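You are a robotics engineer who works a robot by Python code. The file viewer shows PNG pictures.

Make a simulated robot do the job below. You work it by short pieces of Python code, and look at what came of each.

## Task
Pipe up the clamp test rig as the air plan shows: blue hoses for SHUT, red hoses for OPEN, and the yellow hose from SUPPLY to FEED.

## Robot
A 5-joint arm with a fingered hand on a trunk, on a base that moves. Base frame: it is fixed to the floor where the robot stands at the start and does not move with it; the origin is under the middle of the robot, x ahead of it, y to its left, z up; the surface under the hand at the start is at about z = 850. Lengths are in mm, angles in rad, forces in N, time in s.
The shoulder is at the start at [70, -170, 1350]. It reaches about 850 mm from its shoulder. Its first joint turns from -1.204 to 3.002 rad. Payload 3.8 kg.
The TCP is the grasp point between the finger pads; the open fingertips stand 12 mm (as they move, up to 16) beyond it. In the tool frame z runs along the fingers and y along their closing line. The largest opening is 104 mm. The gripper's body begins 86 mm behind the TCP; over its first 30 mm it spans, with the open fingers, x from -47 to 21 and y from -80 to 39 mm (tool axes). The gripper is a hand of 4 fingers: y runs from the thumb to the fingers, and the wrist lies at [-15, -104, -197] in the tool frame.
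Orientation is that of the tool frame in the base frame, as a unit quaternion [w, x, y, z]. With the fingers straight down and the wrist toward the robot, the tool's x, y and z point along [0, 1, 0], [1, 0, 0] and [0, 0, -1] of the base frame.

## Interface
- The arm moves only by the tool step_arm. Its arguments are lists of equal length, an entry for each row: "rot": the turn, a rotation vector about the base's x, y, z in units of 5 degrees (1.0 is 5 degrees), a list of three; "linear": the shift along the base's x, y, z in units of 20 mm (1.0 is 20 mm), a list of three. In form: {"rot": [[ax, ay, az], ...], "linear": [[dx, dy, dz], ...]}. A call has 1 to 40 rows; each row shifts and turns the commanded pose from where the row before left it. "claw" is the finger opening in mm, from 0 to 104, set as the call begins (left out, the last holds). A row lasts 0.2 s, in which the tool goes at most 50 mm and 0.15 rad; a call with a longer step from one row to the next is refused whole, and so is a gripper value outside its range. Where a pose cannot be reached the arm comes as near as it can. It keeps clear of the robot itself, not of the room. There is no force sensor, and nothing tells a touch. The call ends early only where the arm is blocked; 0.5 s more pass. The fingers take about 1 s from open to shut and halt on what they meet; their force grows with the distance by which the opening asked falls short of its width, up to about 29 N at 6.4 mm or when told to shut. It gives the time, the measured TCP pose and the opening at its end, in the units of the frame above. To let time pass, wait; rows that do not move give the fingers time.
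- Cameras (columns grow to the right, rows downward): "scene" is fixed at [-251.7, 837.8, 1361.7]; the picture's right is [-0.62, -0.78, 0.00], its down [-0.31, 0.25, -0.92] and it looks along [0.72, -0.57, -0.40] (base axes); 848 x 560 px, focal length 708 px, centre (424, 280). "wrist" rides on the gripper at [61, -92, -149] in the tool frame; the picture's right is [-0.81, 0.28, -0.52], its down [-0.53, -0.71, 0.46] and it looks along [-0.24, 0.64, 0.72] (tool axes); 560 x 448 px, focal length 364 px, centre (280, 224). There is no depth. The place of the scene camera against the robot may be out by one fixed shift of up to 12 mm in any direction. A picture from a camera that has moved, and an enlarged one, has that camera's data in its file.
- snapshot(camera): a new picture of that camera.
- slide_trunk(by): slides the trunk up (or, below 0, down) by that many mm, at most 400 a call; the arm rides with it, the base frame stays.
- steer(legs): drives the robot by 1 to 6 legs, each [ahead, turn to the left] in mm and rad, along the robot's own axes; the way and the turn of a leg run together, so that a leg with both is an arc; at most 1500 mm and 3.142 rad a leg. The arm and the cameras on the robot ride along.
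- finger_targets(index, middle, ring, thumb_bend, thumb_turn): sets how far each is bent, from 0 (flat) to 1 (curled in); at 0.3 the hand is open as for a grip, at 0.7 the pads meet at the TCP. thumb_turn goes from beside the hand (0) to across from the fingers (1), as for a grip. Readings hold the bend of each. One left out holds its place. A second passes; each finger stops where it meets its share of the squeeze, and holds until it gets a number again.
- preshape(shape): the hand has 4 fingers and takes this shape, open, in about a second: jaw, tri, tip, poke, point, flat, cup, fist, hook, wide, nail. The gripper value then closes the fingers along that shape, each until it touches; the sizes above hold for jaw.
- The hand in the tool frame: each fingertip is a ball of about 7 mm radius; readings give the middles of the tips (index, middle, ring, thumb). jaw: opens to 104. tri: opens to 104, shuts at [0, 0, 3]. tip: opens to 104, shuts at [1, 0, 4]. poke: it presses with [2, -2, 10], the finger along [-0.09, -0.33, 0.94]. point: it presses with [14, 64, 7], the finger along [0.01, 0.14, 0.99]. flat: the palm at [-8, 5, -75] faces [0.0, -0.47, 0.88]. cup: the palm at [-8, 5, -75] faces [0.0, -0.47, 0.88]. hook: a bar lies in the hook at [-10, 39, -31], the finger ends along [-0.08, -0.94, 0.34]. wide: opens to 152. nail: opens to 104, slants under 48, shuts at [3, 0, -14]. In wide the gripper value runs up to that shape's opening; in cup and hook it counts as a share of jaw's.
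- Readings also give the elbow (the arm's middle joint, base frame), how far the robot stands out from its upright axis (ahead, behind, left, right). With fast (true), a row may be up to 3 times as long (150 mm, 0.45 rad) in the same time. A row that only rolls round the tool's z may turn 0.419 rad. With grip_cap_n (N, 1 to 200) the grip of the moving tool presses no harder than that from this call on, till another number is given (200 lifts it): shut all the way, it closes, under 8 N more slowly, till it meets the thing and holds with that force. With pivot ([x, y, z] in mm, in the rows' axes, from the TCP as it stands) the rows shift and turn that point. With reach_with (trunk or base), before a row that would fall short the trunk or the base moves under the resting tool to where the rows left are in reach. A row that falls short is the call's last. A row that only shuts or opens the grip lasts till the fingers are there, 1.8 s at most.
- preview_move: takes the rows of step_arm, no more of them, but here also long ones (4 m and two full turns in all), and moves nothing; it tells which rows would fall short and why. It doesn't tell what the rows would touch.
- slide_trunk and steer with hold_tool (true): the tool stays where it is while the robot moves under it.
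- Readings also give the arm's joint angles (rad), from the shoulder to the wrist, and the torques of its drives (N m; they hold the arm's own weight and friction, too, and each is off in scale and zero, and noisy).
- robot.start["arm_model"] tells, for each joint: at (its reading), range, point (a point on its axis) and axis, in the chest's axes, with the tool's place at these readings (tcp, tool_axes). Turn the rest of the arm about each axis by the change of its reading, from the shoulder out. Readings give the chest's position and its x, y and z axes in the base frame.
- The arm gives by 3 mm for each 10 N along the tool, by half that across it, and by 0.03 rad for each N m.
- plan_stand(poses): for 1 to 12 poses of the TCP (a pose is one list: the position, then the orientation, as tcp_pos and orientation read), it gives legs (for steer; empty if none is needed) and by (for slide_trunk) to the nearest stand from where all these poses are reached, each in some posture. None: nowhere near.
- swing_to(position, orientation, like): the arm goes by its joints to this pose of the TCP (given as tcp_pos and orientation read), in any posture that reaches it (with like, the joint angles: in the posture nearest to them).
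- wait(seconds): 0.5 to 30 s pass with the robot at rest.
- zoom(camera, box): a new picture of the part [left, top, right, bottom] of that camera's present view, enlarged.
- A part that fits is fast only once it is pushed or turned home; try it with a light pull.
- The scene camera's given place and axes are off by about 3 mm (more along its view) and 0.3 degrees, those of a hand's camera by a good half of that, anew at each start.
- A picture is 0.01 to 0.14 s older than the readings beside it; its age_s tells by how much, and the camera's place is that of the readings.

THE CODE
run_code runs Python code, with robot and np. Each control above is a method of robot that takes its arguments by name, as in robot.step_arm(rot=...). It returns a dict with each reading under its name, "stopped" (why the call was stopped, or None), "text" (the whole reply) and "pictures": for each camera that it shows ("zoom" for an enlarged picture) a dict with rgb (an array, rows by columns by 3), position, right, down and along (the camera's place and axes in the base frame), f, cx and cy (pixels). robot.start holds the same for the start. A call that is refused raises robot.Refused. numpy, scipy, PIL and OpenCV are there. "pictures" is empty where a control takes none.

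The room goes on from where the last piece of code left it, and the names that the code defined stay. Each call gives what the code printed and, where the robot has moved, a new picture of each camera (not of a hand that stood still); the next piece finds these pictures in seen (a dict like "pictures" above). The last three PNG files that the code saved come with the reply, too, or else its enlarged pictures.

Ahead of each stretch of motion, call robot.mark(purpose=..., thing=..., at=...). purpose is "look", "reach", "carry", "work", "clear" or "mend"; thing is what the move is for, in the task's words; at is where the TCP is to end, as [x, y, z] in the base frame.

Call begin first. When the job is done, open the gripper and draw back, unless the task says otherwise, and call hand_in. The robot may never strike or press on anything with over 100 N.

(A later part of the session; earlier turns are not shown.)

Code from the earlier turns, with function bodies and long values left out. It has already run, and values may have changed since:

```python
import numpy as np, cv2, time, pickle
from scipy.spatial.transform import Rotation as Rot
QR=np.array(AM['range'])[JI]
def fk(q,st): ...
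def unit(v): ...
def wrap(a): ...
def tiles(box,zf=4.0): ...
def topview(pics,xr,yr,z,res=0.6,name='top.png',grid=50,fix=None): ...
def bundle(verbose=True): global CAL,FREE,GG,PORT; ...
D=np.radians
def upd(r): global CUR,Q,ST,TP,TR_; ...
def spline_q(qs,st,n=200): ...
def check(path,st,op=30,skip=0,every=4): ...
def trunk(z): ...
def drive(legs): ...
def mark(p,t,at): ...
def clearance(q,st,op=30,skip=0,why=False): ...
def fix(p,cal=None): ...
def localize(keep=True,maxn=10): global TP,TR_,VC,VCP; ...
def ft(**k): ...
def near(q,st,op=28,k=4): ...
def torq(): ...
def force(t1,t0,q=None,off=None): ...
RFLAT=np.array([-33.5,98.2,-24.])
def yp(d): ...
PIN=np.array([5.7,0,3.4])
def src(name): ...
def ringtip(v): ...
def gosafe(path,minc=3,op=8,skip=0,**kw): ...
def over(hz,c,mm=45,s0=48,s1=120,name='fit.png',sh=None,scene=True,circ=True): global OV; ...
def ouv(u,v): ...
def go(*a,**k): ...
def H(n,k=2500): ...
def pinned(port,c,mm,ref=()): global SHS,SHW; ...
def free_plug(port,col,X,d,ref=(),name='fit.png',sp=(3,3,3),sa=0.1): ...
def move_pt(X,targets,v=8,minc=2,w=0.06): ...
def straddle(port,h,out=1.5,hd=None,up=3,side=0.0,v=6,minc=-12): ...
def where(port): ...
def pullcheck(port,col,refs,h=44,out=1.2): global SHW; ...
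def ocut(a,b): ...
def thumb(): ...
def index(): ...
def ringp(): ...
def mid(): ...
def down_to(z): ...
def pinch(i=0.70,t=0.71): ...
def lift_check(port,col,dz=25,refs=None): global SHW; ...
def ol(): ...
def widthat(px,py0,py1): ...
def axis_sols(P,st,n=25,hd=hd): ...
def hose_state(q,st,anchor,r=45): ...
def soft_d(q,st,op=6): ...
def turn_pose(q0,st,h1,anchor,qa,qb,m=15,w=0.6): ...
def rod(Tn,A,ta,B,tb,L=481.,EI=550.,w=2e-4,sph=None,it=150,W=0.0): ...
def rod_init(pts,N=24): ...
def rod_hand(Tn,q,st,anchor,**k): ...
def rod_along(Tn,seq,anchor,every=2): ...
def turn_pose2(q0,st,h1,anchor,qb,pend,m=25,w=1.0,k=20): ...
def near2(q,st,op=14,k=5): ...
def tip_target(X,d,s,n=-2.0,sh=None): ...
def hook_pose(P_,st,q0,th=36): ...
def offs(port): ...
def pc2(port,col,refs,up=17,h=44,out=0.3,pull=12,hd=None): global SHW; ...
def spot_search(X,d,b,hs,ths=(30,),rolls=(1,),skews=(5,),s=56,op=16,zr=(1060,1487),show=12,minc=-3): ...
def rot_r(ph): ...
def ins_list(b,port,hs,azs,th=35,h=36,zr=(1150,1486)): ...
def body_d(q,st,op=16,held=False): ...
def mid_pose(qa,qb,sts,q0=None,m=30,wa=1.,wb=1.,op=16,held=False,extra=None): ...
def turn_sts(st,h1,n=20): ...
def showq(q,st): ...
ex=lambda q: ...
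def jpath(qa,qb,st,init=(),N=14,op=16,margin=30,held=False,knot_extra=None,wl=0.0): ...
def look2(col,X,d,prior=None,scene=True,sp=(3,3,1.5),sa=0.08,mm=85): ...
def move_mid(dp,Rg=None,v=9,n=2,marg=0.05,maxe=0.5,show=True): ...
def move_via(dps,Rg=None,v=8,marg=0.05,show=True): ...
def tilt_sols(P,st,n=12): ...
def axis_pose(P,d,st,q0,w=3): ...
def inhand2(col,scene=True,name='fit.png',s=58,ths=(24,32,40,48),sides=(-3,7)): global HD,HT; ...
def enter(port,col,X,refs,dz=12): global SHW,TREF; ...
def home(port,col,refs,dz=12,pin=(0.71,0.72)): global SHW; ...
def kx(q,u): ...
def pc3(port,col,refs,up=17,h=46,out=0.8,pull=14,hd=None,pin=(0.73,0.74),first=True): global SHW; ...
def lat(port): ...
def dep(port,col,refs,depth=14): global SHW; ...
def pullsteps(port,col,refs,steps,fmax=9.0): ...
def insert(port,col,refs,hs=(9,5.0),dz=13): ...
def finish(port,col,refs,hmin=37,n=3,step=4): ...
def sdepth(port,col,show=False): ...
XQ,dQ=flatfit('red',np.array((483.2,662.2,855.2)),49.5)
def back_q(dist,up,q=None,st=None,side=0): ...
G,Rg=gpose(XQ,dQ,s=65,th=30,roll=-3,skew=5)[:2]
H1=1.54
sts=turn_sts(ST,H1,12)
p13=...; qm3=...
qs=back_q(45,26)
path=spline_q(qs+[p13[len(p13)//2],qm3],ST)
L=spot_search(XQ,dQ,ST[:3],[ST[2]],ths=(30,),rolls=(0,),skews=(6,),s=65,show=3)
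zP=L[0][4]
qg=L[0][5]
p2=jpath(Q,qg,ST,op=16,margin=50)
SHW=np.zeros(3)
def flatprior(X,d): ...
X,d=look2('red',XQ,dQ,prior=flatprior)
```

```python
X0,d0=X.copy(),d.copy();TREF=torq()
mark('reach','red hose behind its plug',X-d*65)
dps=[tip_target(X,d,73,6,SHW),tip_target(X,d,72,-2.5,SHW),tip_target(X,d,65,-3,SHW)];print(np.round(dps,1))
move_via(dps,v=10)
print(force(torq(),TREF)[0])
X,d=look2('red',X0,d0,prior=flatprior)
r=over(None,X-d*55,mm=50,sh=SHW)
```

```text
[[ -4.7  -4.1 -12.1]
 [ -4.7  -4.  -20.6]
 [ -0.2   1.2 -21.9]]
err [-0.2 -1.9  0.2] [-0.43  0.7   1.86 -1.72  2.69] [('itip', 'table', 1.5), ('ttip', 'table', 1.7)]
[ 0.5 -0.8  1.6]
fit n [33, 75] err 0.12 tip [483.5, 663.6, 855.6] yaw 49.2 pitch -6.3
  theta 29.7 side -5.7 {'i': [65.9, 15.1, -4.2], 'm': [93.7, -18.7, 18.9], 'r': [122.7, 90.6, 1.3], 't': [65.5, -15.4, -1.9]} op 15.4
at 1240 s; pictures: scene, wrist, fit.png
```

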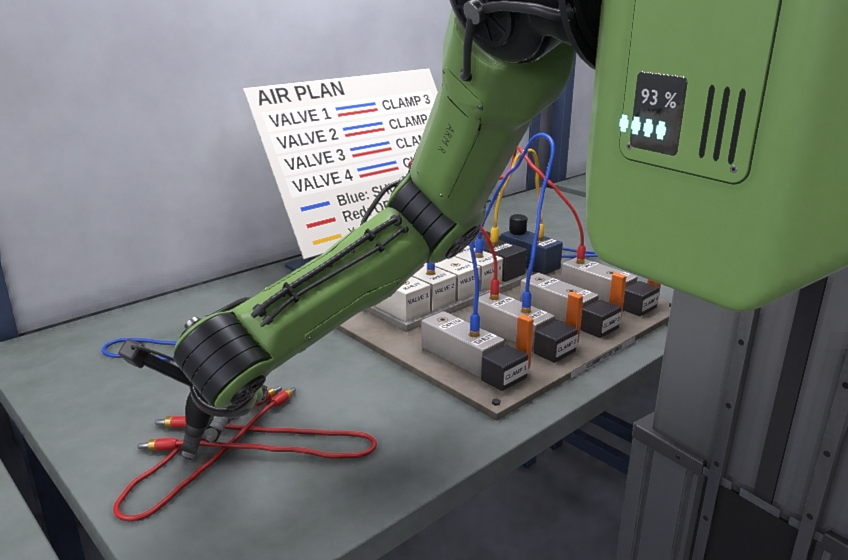

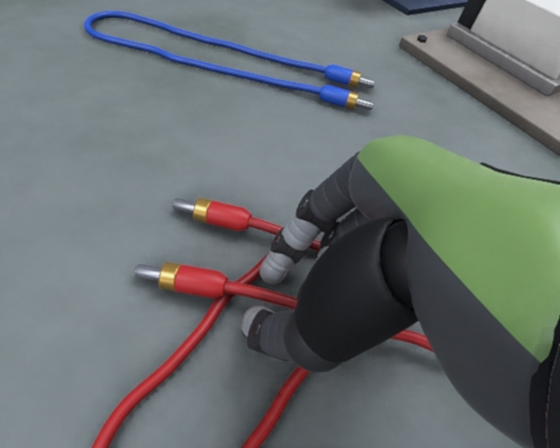

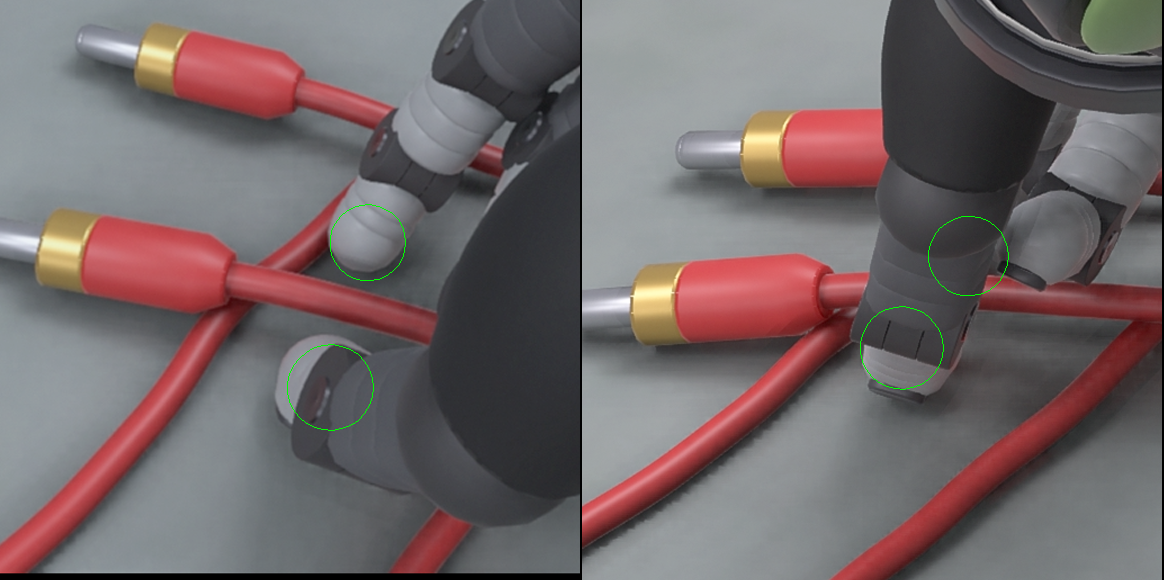

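```python
ok=pinch(0.705,0.715)
if ok:
    mark('carry','red hose plug to VALVE 2 OPEN',PORT['V2O']+[0,0,70])
    move_mid([0,0,28],v=14)
    HT=TR_.T@(X+[0,0,28]-TP);HD=TR_.T@d
    X,d=inhand2('red',scene=True,s=65)
```

```text
{'index': 0.705, 'thumb_bend': 0.715, 'thumb_turn': 0.965} t 1241.3 fingers op 2.5 bend [0.68, 0.86, 0.01, 0.68, 1.0] [[5.4, 8.2, 4.1], [-10.3, -14.2, -29.9], [-33.5, 97.3, -24.2], [4.0, -9.2, 2.2]] 
   pinch op 1.2 apart 16.1
at 1242 s; pictures: scene, wrist
```

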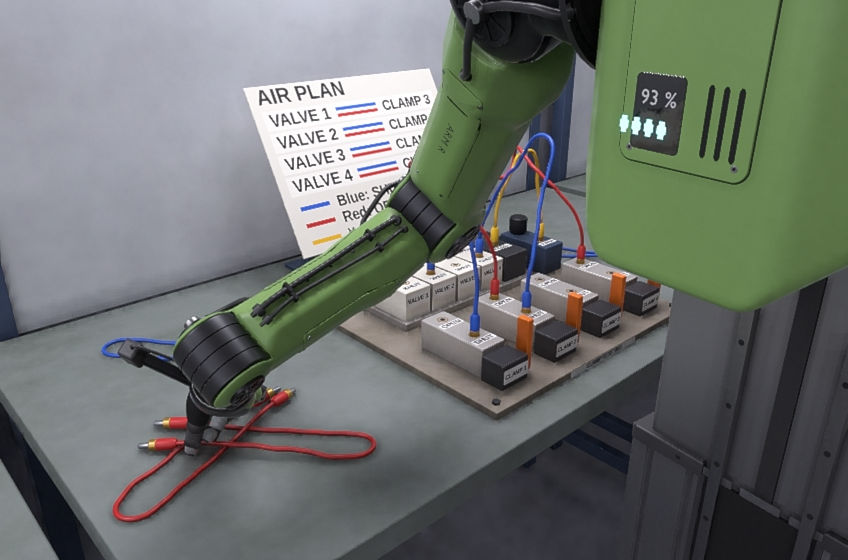

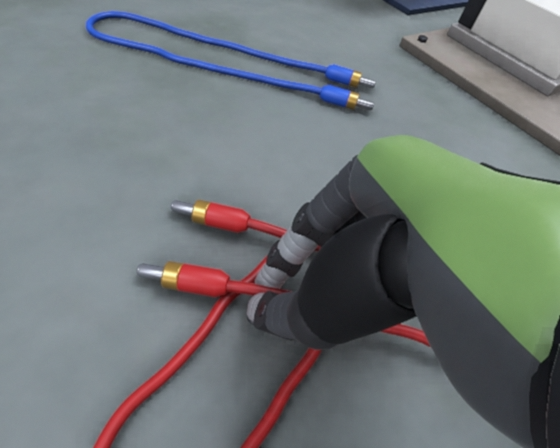

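```python
X,d=look2('red',X0,d0,prior=flatprior)
r=over(None,X-d*55,mm=42,sh=SHW)
```

```text
fit n [69, 40] err 0.12 tip [485.4, 664.6, 854.8] yaw 49.8 pitch -6.0
  theta 29.4 side -6.2 {'i': [67.4, 6.3, -3.6], 'm': [94.4, -20.1, 19.3], 'r': [124.9, 88.4, 2.1], 't': [67.9, -9.8, -3.3]} op 1.2
at 1242 s; pictures: fit.png
```

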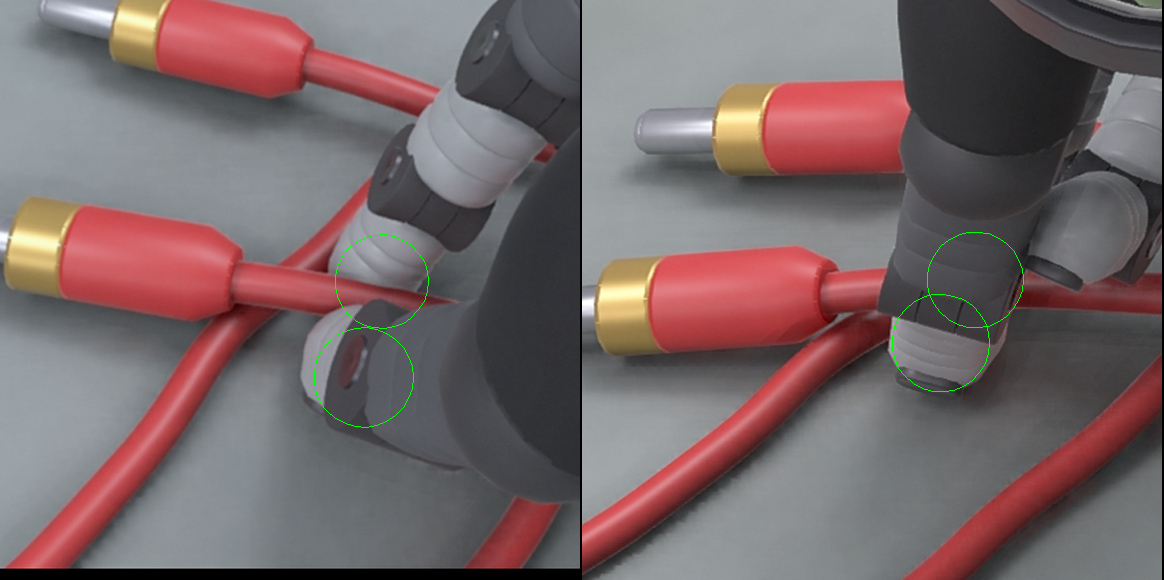

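```python
mark('mend','red hose behind its plug, pinch anew',X-d*65)
ft(index=0.65,thumb_bend=0.66,thumb_turn=0.965)
X,d=look2('red',X,d,prior=flatprior)
dp=tip_target(X,d,65.5,-0.8,SHW);print(dp)
move_via([dp*0.5,dp],v=6)
X,d=look2('red',X,d,prior=flatprior)
ok=pinch(0.705,0.715)
X,d=look2('red',X,d,prior=flatprior)
r=over(None,X-d*55,mm=42,sh=SHW)
```

```text
{'index': 0.65, 'thumb_bend': 0.66, 'thumb_turn': 0.965} t 1243.3 fingers op 9.0 bend [0.6, 0.86, 0.01, 0.72, 1.0] [[8.5, 13.7, 6.4], [-8.8, -13.9, -30.1], [-33.5, 97.3, -24.2], [3.1, -9.2, 2.5]] 
fit n [69, 42] err 0.15 tip [485.6, 664.6, 854.2] yaw 47.6 pitch -8.1
  theta 31.4 side -4.1 {'i': [65.0, 12.0, -4.0], 'm': [96.8, -17.9, 18.1], 'r': [122.6, 91.7, 0.2], 't': [70.0, -11.3, -3.5]} op 9.0
[1.43 1.97 2.64]
err [ 0.   0.3 -0. ] [-0.43  0.71  1.87 -1.73  2.7 ] [('itip', 'table', 4.8), ('ttip', 'table', 5.2)]
fit n [37, 77] err 0.1 tip [480.3, 665.5, 853.5] yaw 53.1 pitch -10.9
  theta 34.5 side -9.6 {'i': [60.2, 6.5, -3.8], 'm': [89.7, -21.1, 15.7], 'r': [124.7, 86.2, -3.3], 't': [64.0, -11.3, -4.7]} op 2.9
{'index': 0.705, 'thumb_bend': 0.715, 'thumb_turn': 0.965} t 1245.9 fingers op 3.9 bend [0.67, 0.86, 0.01, 0.7, 1.0] [[7.1, 8.7, 5.1], [-8.8, -14.0, -30.6], [-33.5, 97.3, -24.2], [4.2, -10.2, 4.1]] 
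   pinch op 3.9 apart 19.1
fit n [50, 38] err 0.15 tip [482.9, 665.6, 854.5] yaw 49.5 pitch -9.4
  theta 32.8 side -6.1 {'i': [62.0, 10.1, -3.8], 'm': [92.1, -15.9, 17.7], 'r': [121.2, 92.9, -1.1], 't': [63.0, -9.0, -4.5]} op 3.9
at 1246 s; pictures: scene, wrist, fit.png
```

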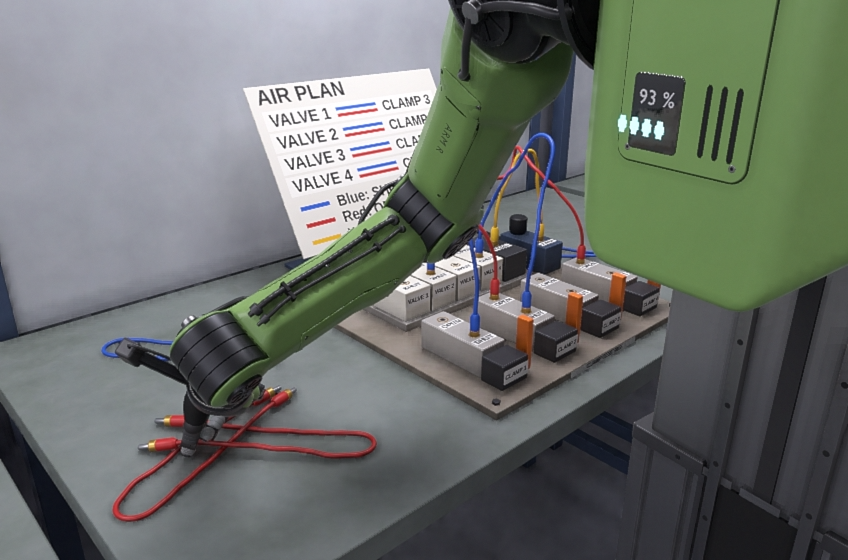

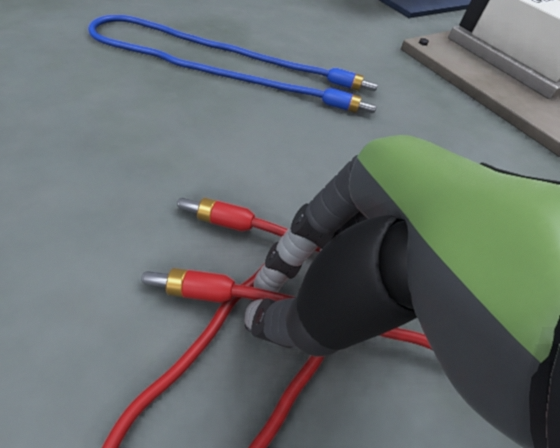

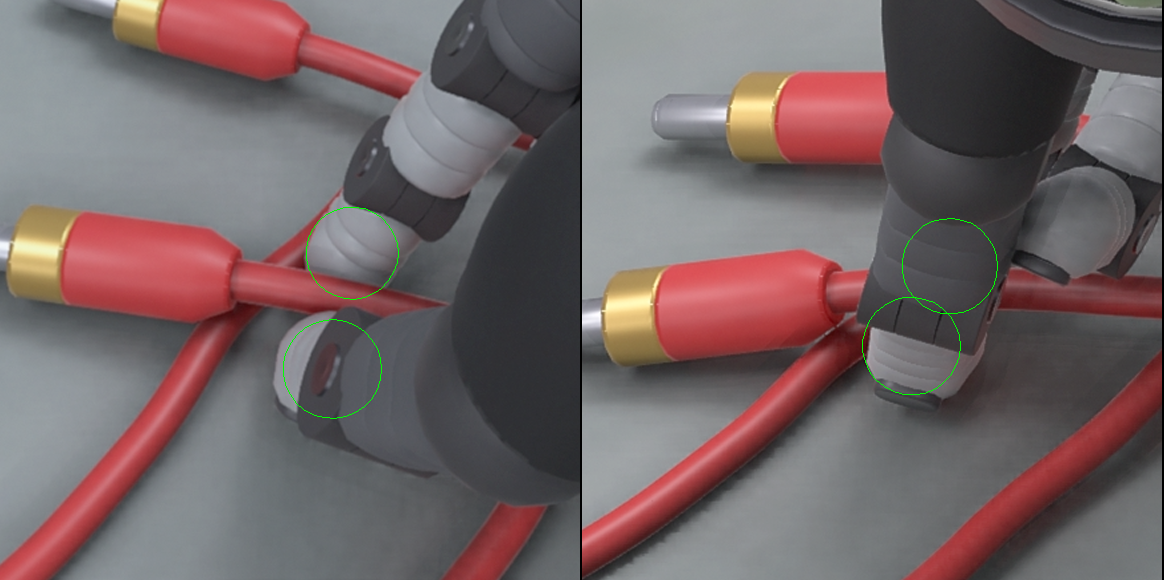

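```python
mark('carry','red hose plug to VALVE 2 OPEN',PORT['V2O']+[0,0,70])
move_mid([0,0,30],v=14)
HT=TR_.T@(X+[0,0,30]-TP);HD=TR_.T@d
X,d=inhand2('red',scene=True,s=63)
r=over(None,X-d*60,mm=60,sh=SHW)
```

```text
err [ 0.3  2.5 -0.1] [('ttip', 'table', 32.1), ('itip', 'table', 32.9)]
t 1248.0 n [63, 28] tip [480.7, 665.6, 884.6] yaw/pitch 52 -9.7 | theta 34.3 side -8.1 op 3.9 s/y/deep {'i': [60.2, 9.4, 5.2], 'm': [89.9, -16.8, -16.4], 'r': [122.2, 90.1, 7.3], 't': [60.5, -9.7, 5.2]}
at 1248 s; pictures: scene, wrist, fit.png
```

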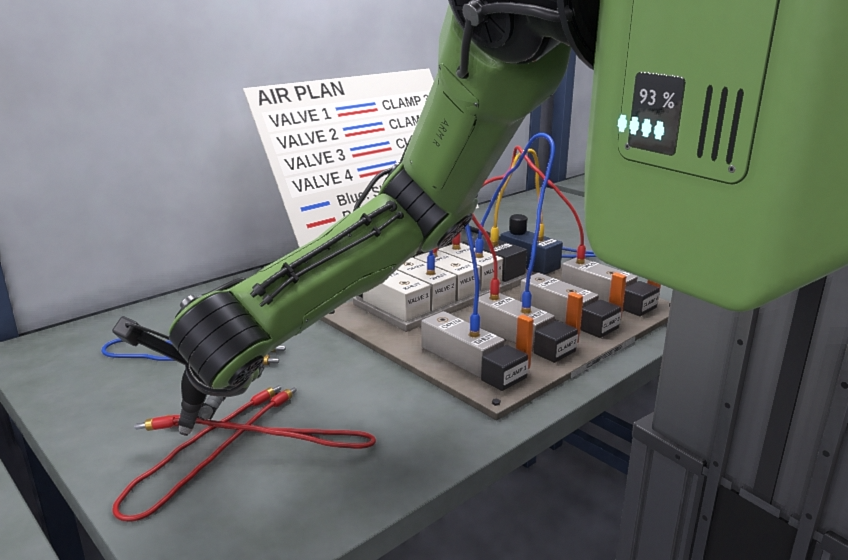

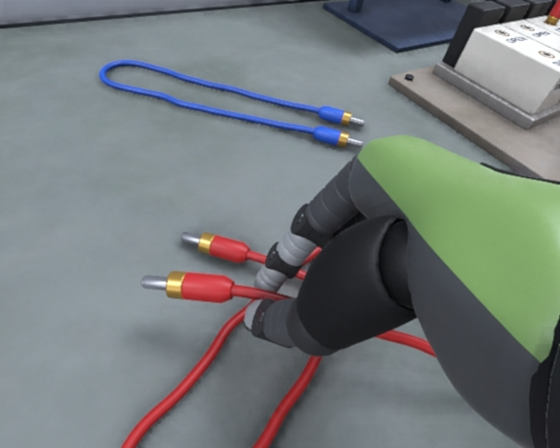

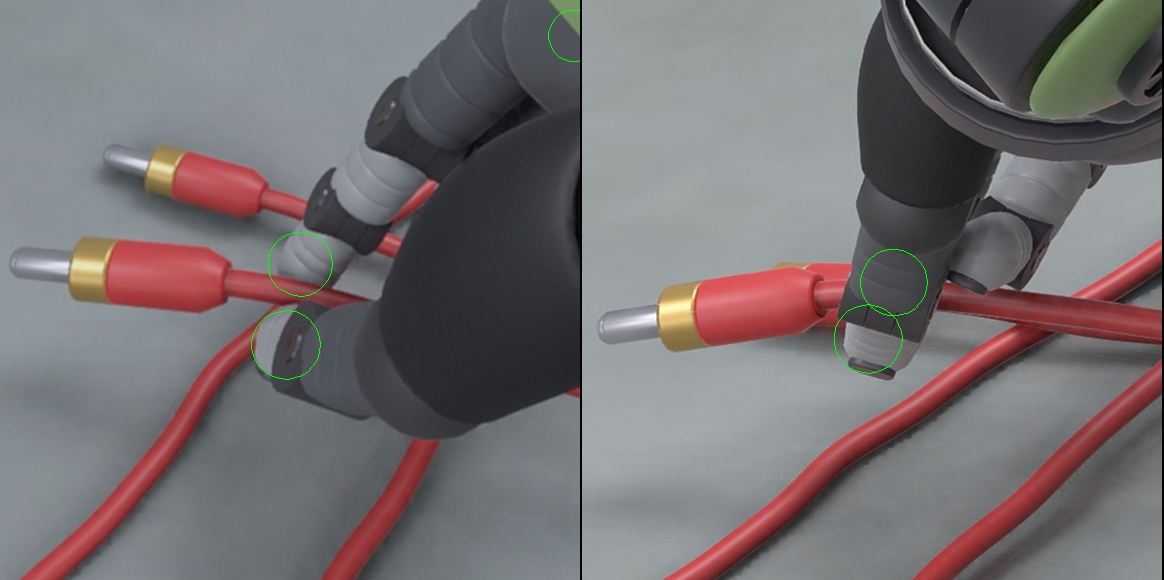

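```python
Rg=fk(Q,ST)[1]@Rot.from_rotvec([0,D(19),0]).as_matrix()
move_mid([0,0,22],Rg=Rg,v=14,n=3)
X,d=inhand2('red',scene=True,s=61,ths=(34,42,50))
r=over(None,X-d*70,mm=65,sh=SHW)
print(yp(TR_[:,0]),yp(TR_[:,2]))
```

```text
err [  3.  -11.3   0.2] [('rtip', 'table', 46.9), ('itip', 'table', 53.0)]
t 1250.3 n [28, 48] tip [481.1, 664.1, 916.2] yaw/pitch 51 -1.3 | theta 35.4 side -8.2 op 3.5 s/y/deep {'i': [59.0, 7.4, 4.8], 'm': [89.0, -19.0, -16.3], 'r': [121.2, 87.8, 8.1], 't': [59.2, -11.8, 4.8]}
(40, 33) (49, -56)
at 1250 s; pictures: scene, wrist, fit.png
```

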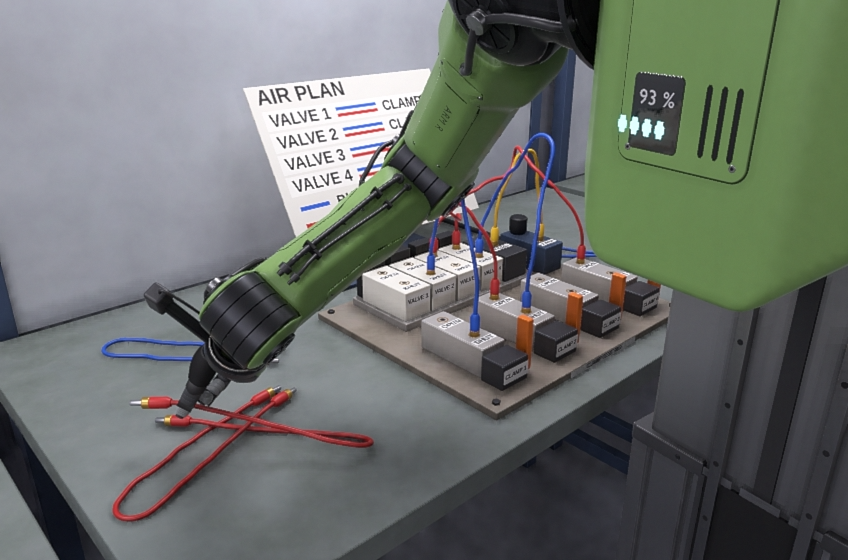

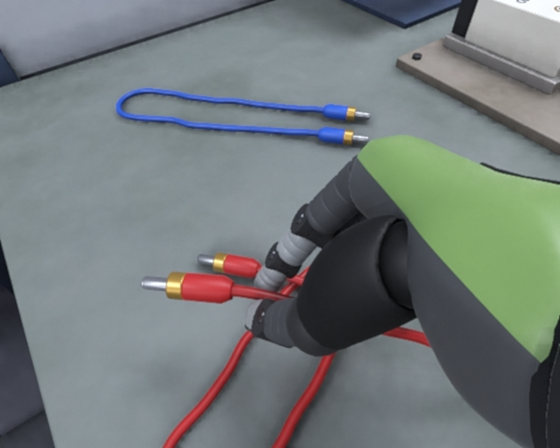

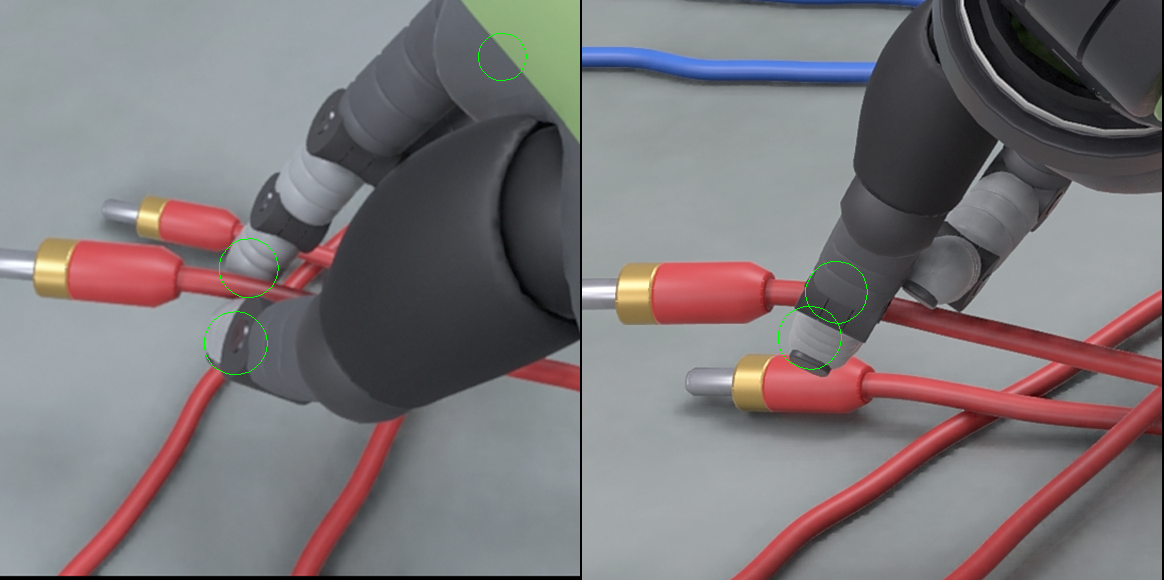

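```python
print(Q.round(2),ST.round(2),mid().round())
from scipy.optimize import least_squares
def tiltpose(P0,pitch,yaw,st,q0,freez=True,wxy=1/30.,wr=1/6.,wy=1/10.):
    def res(x):
        s=np.r_[st[:3],x[5]*100 if freez else st[3]];t,R,_,_=fk(x[:5],s);p=t+R@PIN;xx=R[:,0]
        pit=np.degrees(np.arcsin(xx[2]));yw=np.degrees(np.arctan2(xx[1],xx[0]));roll=np.degrees(np.arcsin(R[2,1]))
        return np.r_[(p-P0)[:2]*wxy,(p-P0)[2],(pit-pitch)/2,wrap(D(yw-yaw))*57.3*wy,roll*wr,(x[5]*100-st[3])/150]
    s=least_squares(res,np.r_[np.clip(q0,QR[:,0]+0.05,QR[:,1]-0.05),st[3]/100],bounds=(np.r_[QR[:,0]+0.04,11.],np.r_[QR[:,1]-0.04,14.8]))
    x=s.x;s_=np.r_[st[:3],x[5]*100 if freez else st[3]];t,R,_,_=fk(x[:5],s_)
    print(x[:5].round(2),s_[3].round(),(t+R@PIN).round(),'x',yp(R[:,0]),'roll',np.degrees(np.arcsin(R[2,1])).round());return x[:5],s_
P0=mid();P0[2]=888
for fz in (False,True):
  for pit in (42,48):
    tiltpose(P0,pit,42,ST,Q,fz)
```

```text
[-0.56  0.83  2.06 -1.74  2.95] [ -64.2   374.5     1.54 1365.9 ] [442. 619. 913.]
[-0.53  0.88  1.82 -1.42  2.96] 1366.0 [498. 653. 888.] x (42, 38) roll -8.0
[-0.5   0.92  1.72 -1.21  2.96] 1366.0 [523. 686. 888.] x (43, 41) roll -11.0
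[-0.49  0.96  2.21 -1.97  2.96] 1253.0 [453. 649. 888.] x (44, 41) roll 0.0
[-0.43  1.03  2.23 -1.97  2.96] 1215.0 [462. 682. 888.] x (46, 46) roll -0.0
at 1250 s; pictures: none, as the robot has not moved
```

```python
st2=np.r_[ST[:3],1300];P0=mid();P0[2]=880
q2,_=tiltpose(P0,44,44,st2,Q,False)
RING=np.array(ringtip(0.6));print(near(q2,st2,6,4),clearance(q2,st2,6,0,True))
if clearance(q2,st2,6,0,True)[0]>5:
    go(spline_q([Q,(Q+q2)/2,q2],ST),v=22,quiet=True)
    ft(ring=0.58)
    trunk(1300)
    X,d=inhand2('red',scene=True,s=61,ths=(30,38,46))
    r=over(None,X-d*75,mm=60,sh=SHW);print(mid().round(1),ringp().round(1))
```

```text
[-0.49  0.93  1.99 -1.67  2.96] 1300.0 [485. 664. 880.] x (43, 40) roll -4.0
[('rtip', 'table', 1.6), ('rdip', 'table', 8.3), ('itip', 'table', 21.3), ('ttip', 'table', 22.4)] (1.6, 'rtip', 'table', 'self', 204, 'ua')
at 1250 s; pictures: none, as the robot has not moved
```

```python
go(spline_q([Q,(Q+q2)/2,q2],ST),v=22,quiet=True)
ft(ring=0.58)
trunk(1303)
X,d=inhand2('red',scene=True,s=61,ths=(30,38,46))
r=over(None,X-d*75,mm=60,sh=SHW);print(mid().round(1),ringp().round(1))
```

```text
{'ring': 0.58} t 1253.7 fingers op 4.5 bend [0.67, 0.86, 0.38, 0.7, 1.0] [[7.1, 8.7, 5.1], [-8.8, -14.0, -30.6], [-29.4, 48.0, 3.0], [4.2, -10.2, 4.1]] 
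t 1255.3 stopped None tcp [481.8, 659.1, 882.8] op 4.6 st [-63.9, 374.7, 1.537, 1305.2] q [-0.5, 0.93, 1.99, -1.67, 2.96] model-meas [-0.3, -0.4, 1.2] 0.1
t 1255.3 n [23, 58] tip [535.4, 699.8, 891.4] yaw/pitch 38 3.9 | theta 35.9 side 7.9 op 4.6 s/y/deep {'i': [57.9, 8.2, 4.1], 'm': [94.4, -9.6, -16.3], 'r': [87.2, 26.3, 22.6], 't': [63.3, -11.6, 4.1]}
[486.7 664.2 883.2] [483.9 626.7 862.9]
at 1255 s; pictures: scene, wrist, fit.png
```

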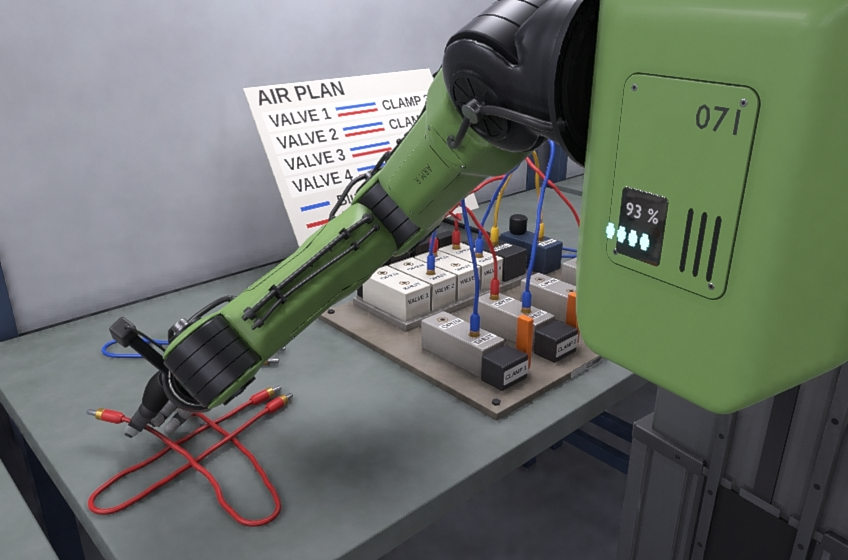

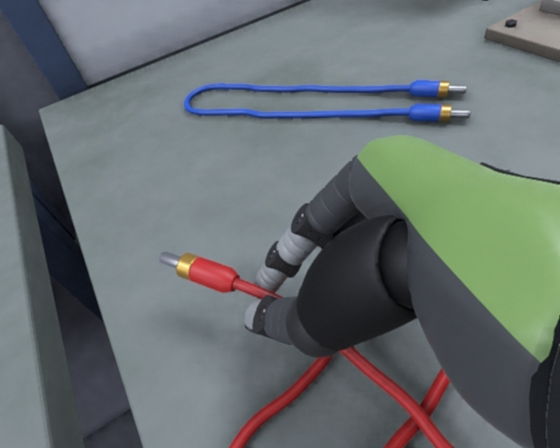

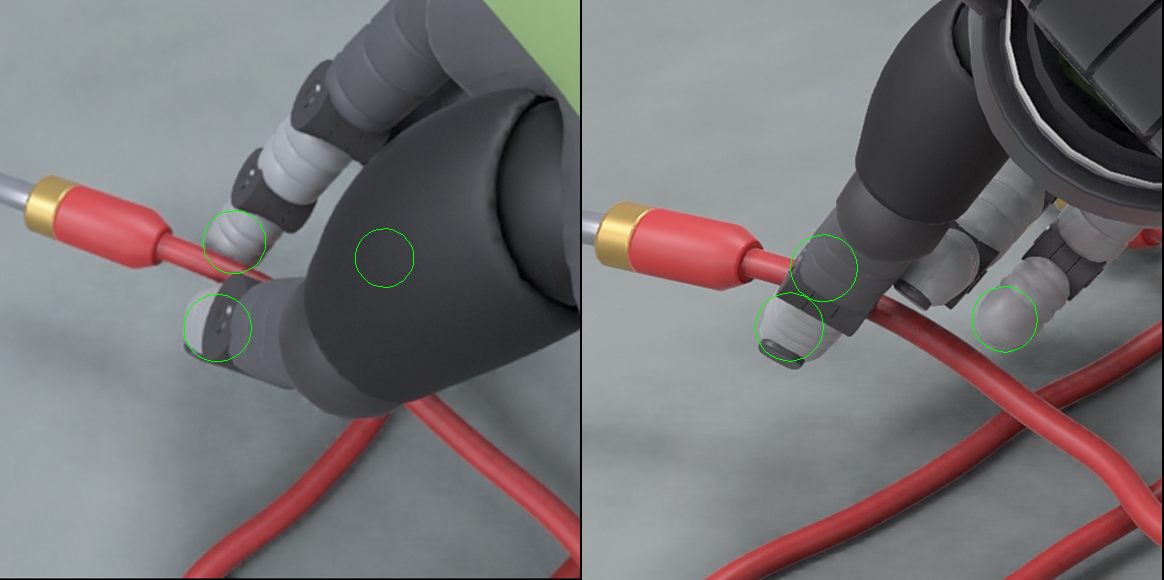

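```python
print(src('ocut')[1] if src('ocut') else '')
print(ocut([(412,402),(470,452),(530,498),(575,535)],[(875,308),(930,343),(1000,392),(1060,430),(1110,465),(1160,530)]))
topview(tiles([60,340,400,550],4.0),(220,660),(400,800),855,0.5,'top.png',fix=fix)
```

```text
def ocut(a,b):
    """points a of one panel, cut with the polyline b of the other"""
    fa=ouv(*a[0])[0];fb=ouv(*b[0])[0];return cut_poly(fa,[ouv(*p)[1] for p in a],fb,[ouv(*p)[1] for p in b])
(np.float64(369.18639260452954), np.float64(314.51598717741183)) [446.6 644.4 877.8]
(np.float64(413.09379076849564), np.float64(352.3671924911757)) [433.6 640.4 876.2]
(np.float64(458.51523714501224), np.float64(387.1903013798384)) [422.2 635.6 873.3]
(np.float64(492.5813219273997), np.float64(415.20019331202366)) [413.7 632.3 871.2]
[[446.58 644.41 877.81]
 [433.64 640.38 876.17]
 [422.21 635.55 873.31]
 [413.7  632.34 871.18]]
at 1255 s; pictures: top.png
```

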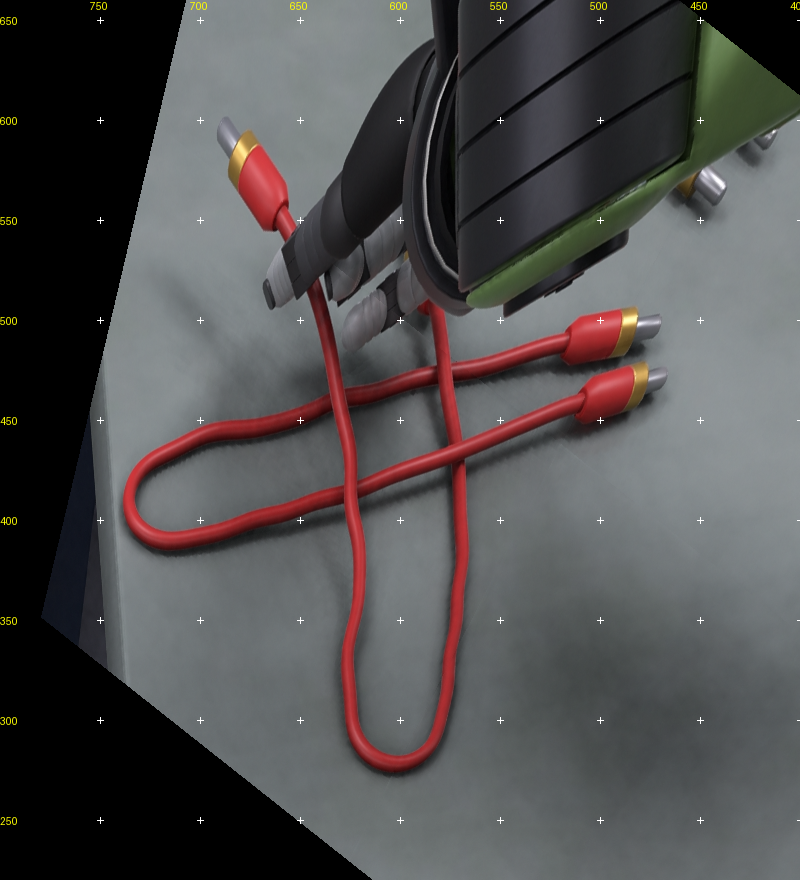

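```python
P0=mid()+[0,-14,1]
q3,_=tiltpose(P0,43,20,ST,Q,False,wxy=1/8.,wy=1/3.)
RING=np.array(ringtip(0.58));c=clearance(q3,ST,6,0,True);print(c)
t,R,_,_=fk(q3,ST)
if c[0]>2 and abs(yp(R[:,0])[0]-20)<7 and yp(R[:,0])[1]>36:
    go(spline_q([Q,(Q+q3)/2,q3],ST),v=12,w=0.15,quiet=True)
    X,d=inhand2('red',scene=True,s=61,ths=(30,38,46))
    r=over(None,X-d*75,mm=60,sh=SHW);print(mid().round(1),ringp().round(1))
```

```text
[-0.24  0.79  1.85 -1.97  2.96] 1305.0 [492. 655. 884.] x (23, 38) roll -2.0
(5.8, 'rtip', 'table', 'self', 181, 'ua')
t 1256.5 n [85, 0] tip [552.4, 682.7, 882.0] yaw/pitch 26 2.1 | theta 36.5 side -1.0 op 4.2 s/y/deep {'i': [63.7, 6.7, -0.8], 'm': [97.2, -17.8, -18.9], 'r': [95.7, 23.4, 15.0], 't': [66.9, -10.9, -0.8]}
[493.  655.6 880.5] [477.  621.1 861.1]
at 1257 s; pictures: scene, wrist, fit.png
```

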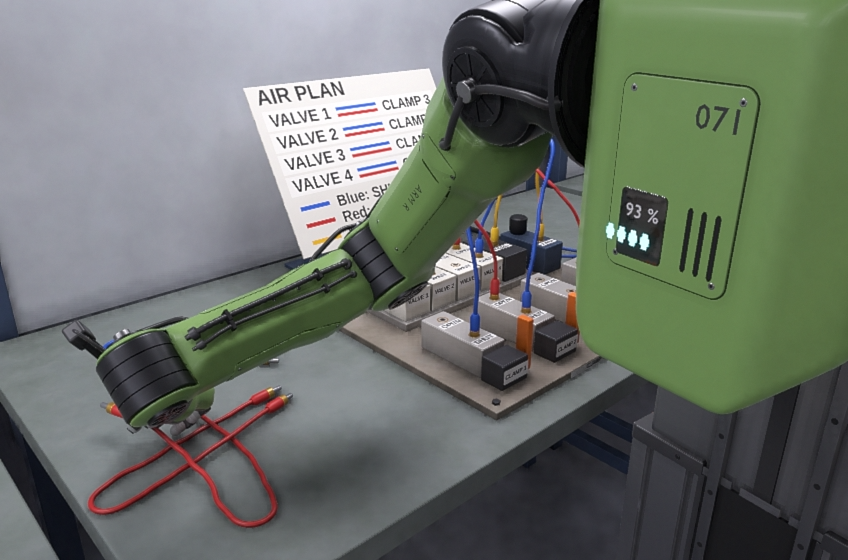

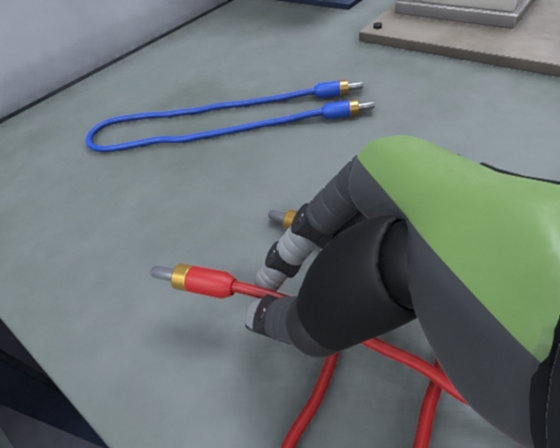

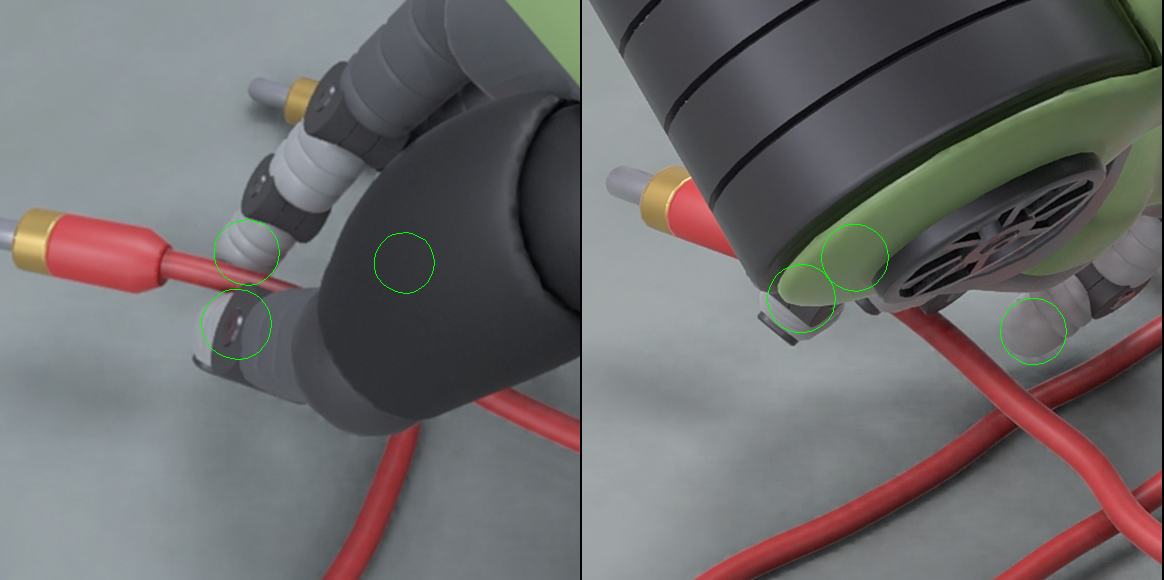

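```python
ft(ring=0.76);RING=np.array(CUR['fingertips'][2])
r=over(None,X-d*80,mm=55,sh=SHW);print(mid().round(1),ringp().round(1),CUR['opening'])
```

```text
{'ring': 0.76} t 1257.4 fingers op 4.5 bend [0.66, 0.86, 0.75, 0.7, 0.99] [[7.4, 9.7, 5.1], [-8.8, -14.0, -30.6], [-25.9, -1.4, -9.3], [5.5, -8.2, 2.8]] 
[494.  655.2 880.9] [462.6 643.1 871.2] 4.5
at 1258 s; pictures: scene, wrist, fit.png
```

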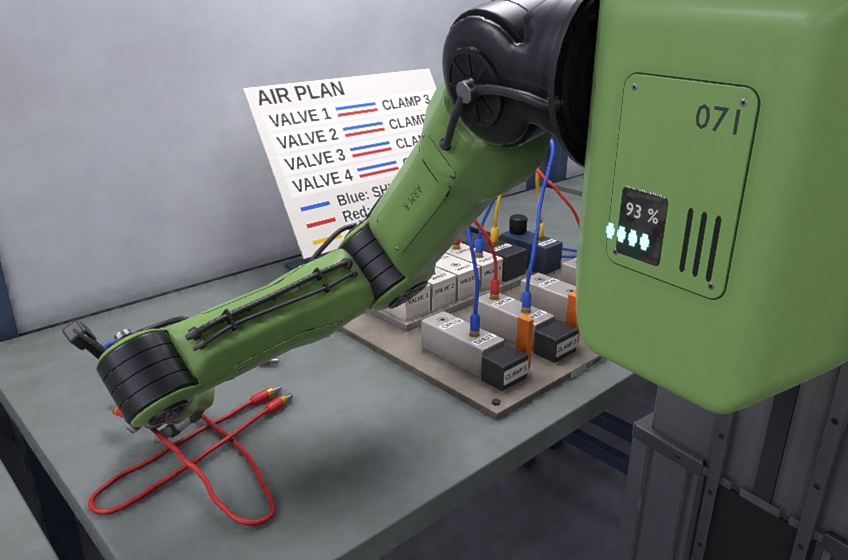

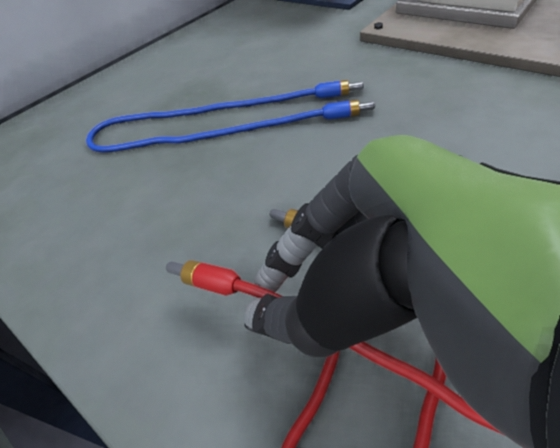

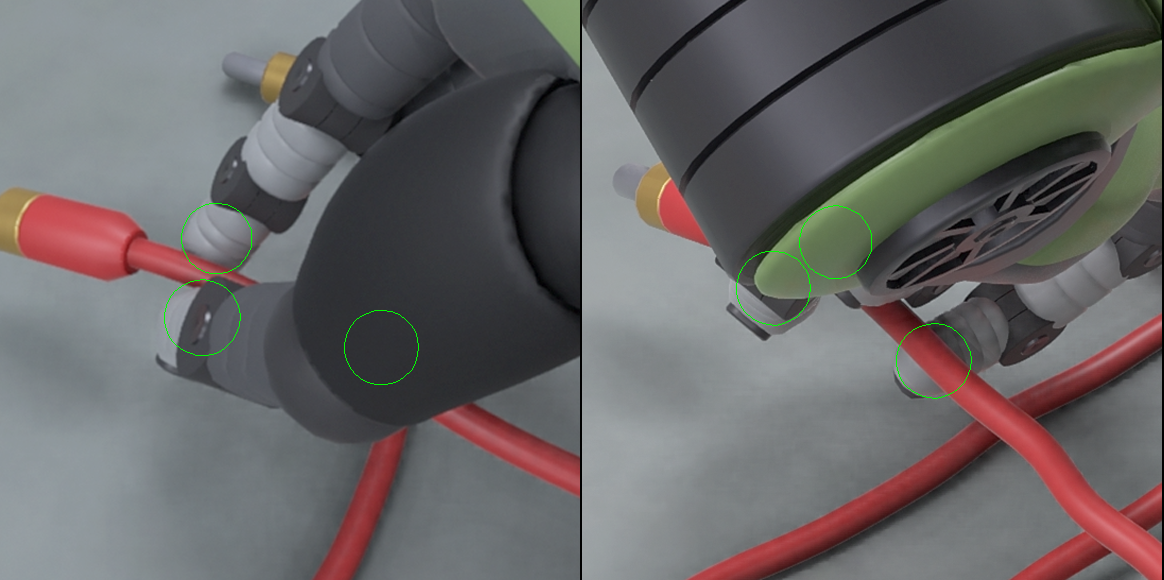

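```python
pts=ocut([(445,418),(490,442),(535,467),(575,490)],[(880,310),(935,362),(990,402),(1040,440),(1075,490),(1120,530),(1160,562)])
print(((pts-TP)@TR_).round(1));print(CUR['fingertips'])
o=[(880,310),(935,362),(990,402)]
for p in o:
    f,uv=ouv(*p);ray=unit(f['along']+f['right']*(uv[0]-f['cx'])/f['f']+f['down']*(uv[1]-f['cy'])/f['f'])
    k=(ringp()-f['position'])@ray
    print(p,[((f['position']+ray*(k+a)-TP)@TR_).round(1).tolist() for a in (-16,-10,-4)])
X,d=inhand2('red',scene=False,s=63,ths=(38,46,54))
```

```text
(np.float64(463.79706294450693), np.float64(356.5906896597179)) [425.5 658.9 908.1]
(np.float64(493.79784262126293), np.float64(373.8411379738526)) [420.1 658.2 907.8]
[[-24.6 -33.3 -53.7]
 [-29.  -35.  -56.6]]
[[7.4, 9.7, 5.1], [-8.8, -14.0, -30.6], [-25.9, -1.4, -9.3], [5.5, -8.2, 2.8]]
(880, 310) [[-15.4, -12.8, -23.7], [-14.3, -9.4, -18.9], [-13.2, -6.1, -14.0]]
(935, 362) [[-29.0, -10.3, -22.2], [-27.9, -7.0, -17.4], [-26.9, -3.6, -12.5]]
(990, 402) [[-41.0, -7.2, -22.0], [-40.0, -3.8, -17.2], [-39.1, -0.4, -12.3]]
t 1257.4 n [77] tip [556.7, 673.4, 871.4] yaw/pitch 18 -6.6 | theta 44.8 side 7.9 op 4.5 s/y/deep {'i': [63.2, 6.6, -1.8], 'm': [102.8, -12.1, -15.4], 'r': [98.2, 0.4, 11.5], 't': [68.6, -10.7, -1.8]}
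at 1258 s; pictures: fit.png
```

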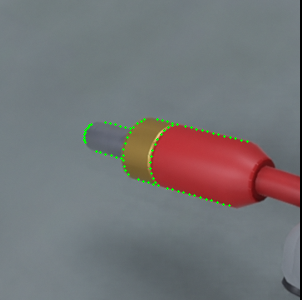

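```python
ft(ring=0.79);RING=np.array(CUR['fingertips'][2])
P0=mid()+[-4,16,4]
q3,_=tiltpose(P0,36,20,ST,Q,False,wxy=1/3.,wy=1/6.,wr=1/20.)
go(spline_q([Q,(Q+q3)/2,q3],ST),v=12,w=0.15,quiet=True)
X,d=inhand2('red',scene=False,s=63,ths=(38,46,54))
r=over(None,ringp(),mm=50,sh=SHW);print(mid().round(1),ringp().round(1),CUR['opening'],CUR['fingertips'])
```

```text
{'ring': 0.79} t 1258.7 fingers op 4.5 bend [0.66, 0.86, 0.78, 0.7, 0.99] [[7.4, 9.7, 5.1], [-8.8, -14.0, -30.6], [-24.8, -7.8, -15.8], [5.5, -8.2, 2.8]] 
[-0.19  0.77  1.83 -1.97  2.91] 1305.0 [490. 671. 885.] x (24, 37) roll -3.0
Traceback (most recent call last):
  File "code714", line 4, in <module>
    go(spline_q([Q,(Q+q3)/2,q3],ST),v=12,w=0.15,quiet=True)
    ~~^^^^^^^^^^^^^^^^^^^^^^^^^^^^^^^^^^^^^^^^^^^^^^^^^^^^^
  File "code398", line 18, in go
    def go(*a,**k): guard();return _go0(*a,**k)
                    ~~~~~^^
  File "code398", line 16, in guard
    raise RuntimeError('globals overwritten, restored: '+str(bad))
RuntimeError: globals overwritten, restored: ['ray']
at 1259 s; pictures: scene, wrist
```

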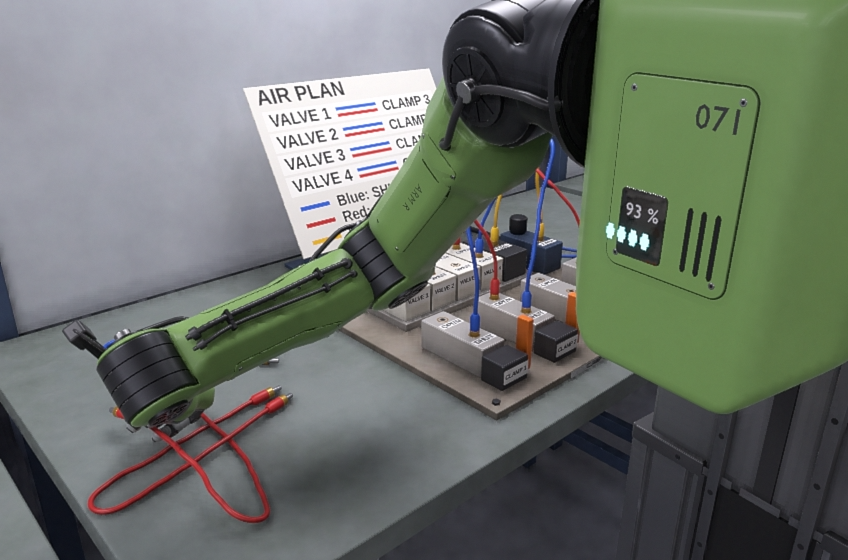

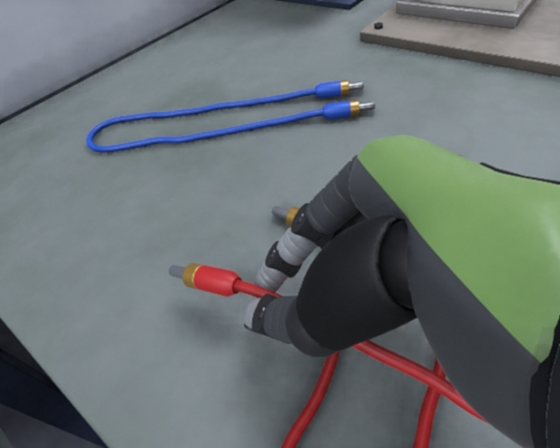

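```python
X,d=inhand2('red',scene=False,s=63,ths=(38,46,54))
r=over(None,ringp(),mm=45,sh=SHW);print(mid().round(1),ringp().round(1),CUR['opening'],CUR['fingertips'])
```

```text
t 1258.7 n [78] tip [556.3, 673.1, 867.8] yaw/pitch 18 -9.8 | theta 48.1 side 8.0 op 4.5 s/y/deep {'i': [63.3, 6.6, -1.7], 'm': [103.6, -11.8, -13.4], 'r': [102.4, -5.5, 8.4], 't': [68.7, -10.7, -1.7]}
[494.1 655.1 880.9] [457.2 647.2 877.3] 4.5 [[7.4, 9.7, 5.1], [-8.8, -14.0, -30.6], [-24.8, -7.8, -15.8], [5.5, -8.2, 2.8]]
at 1259 s; pictures: fit.png
```

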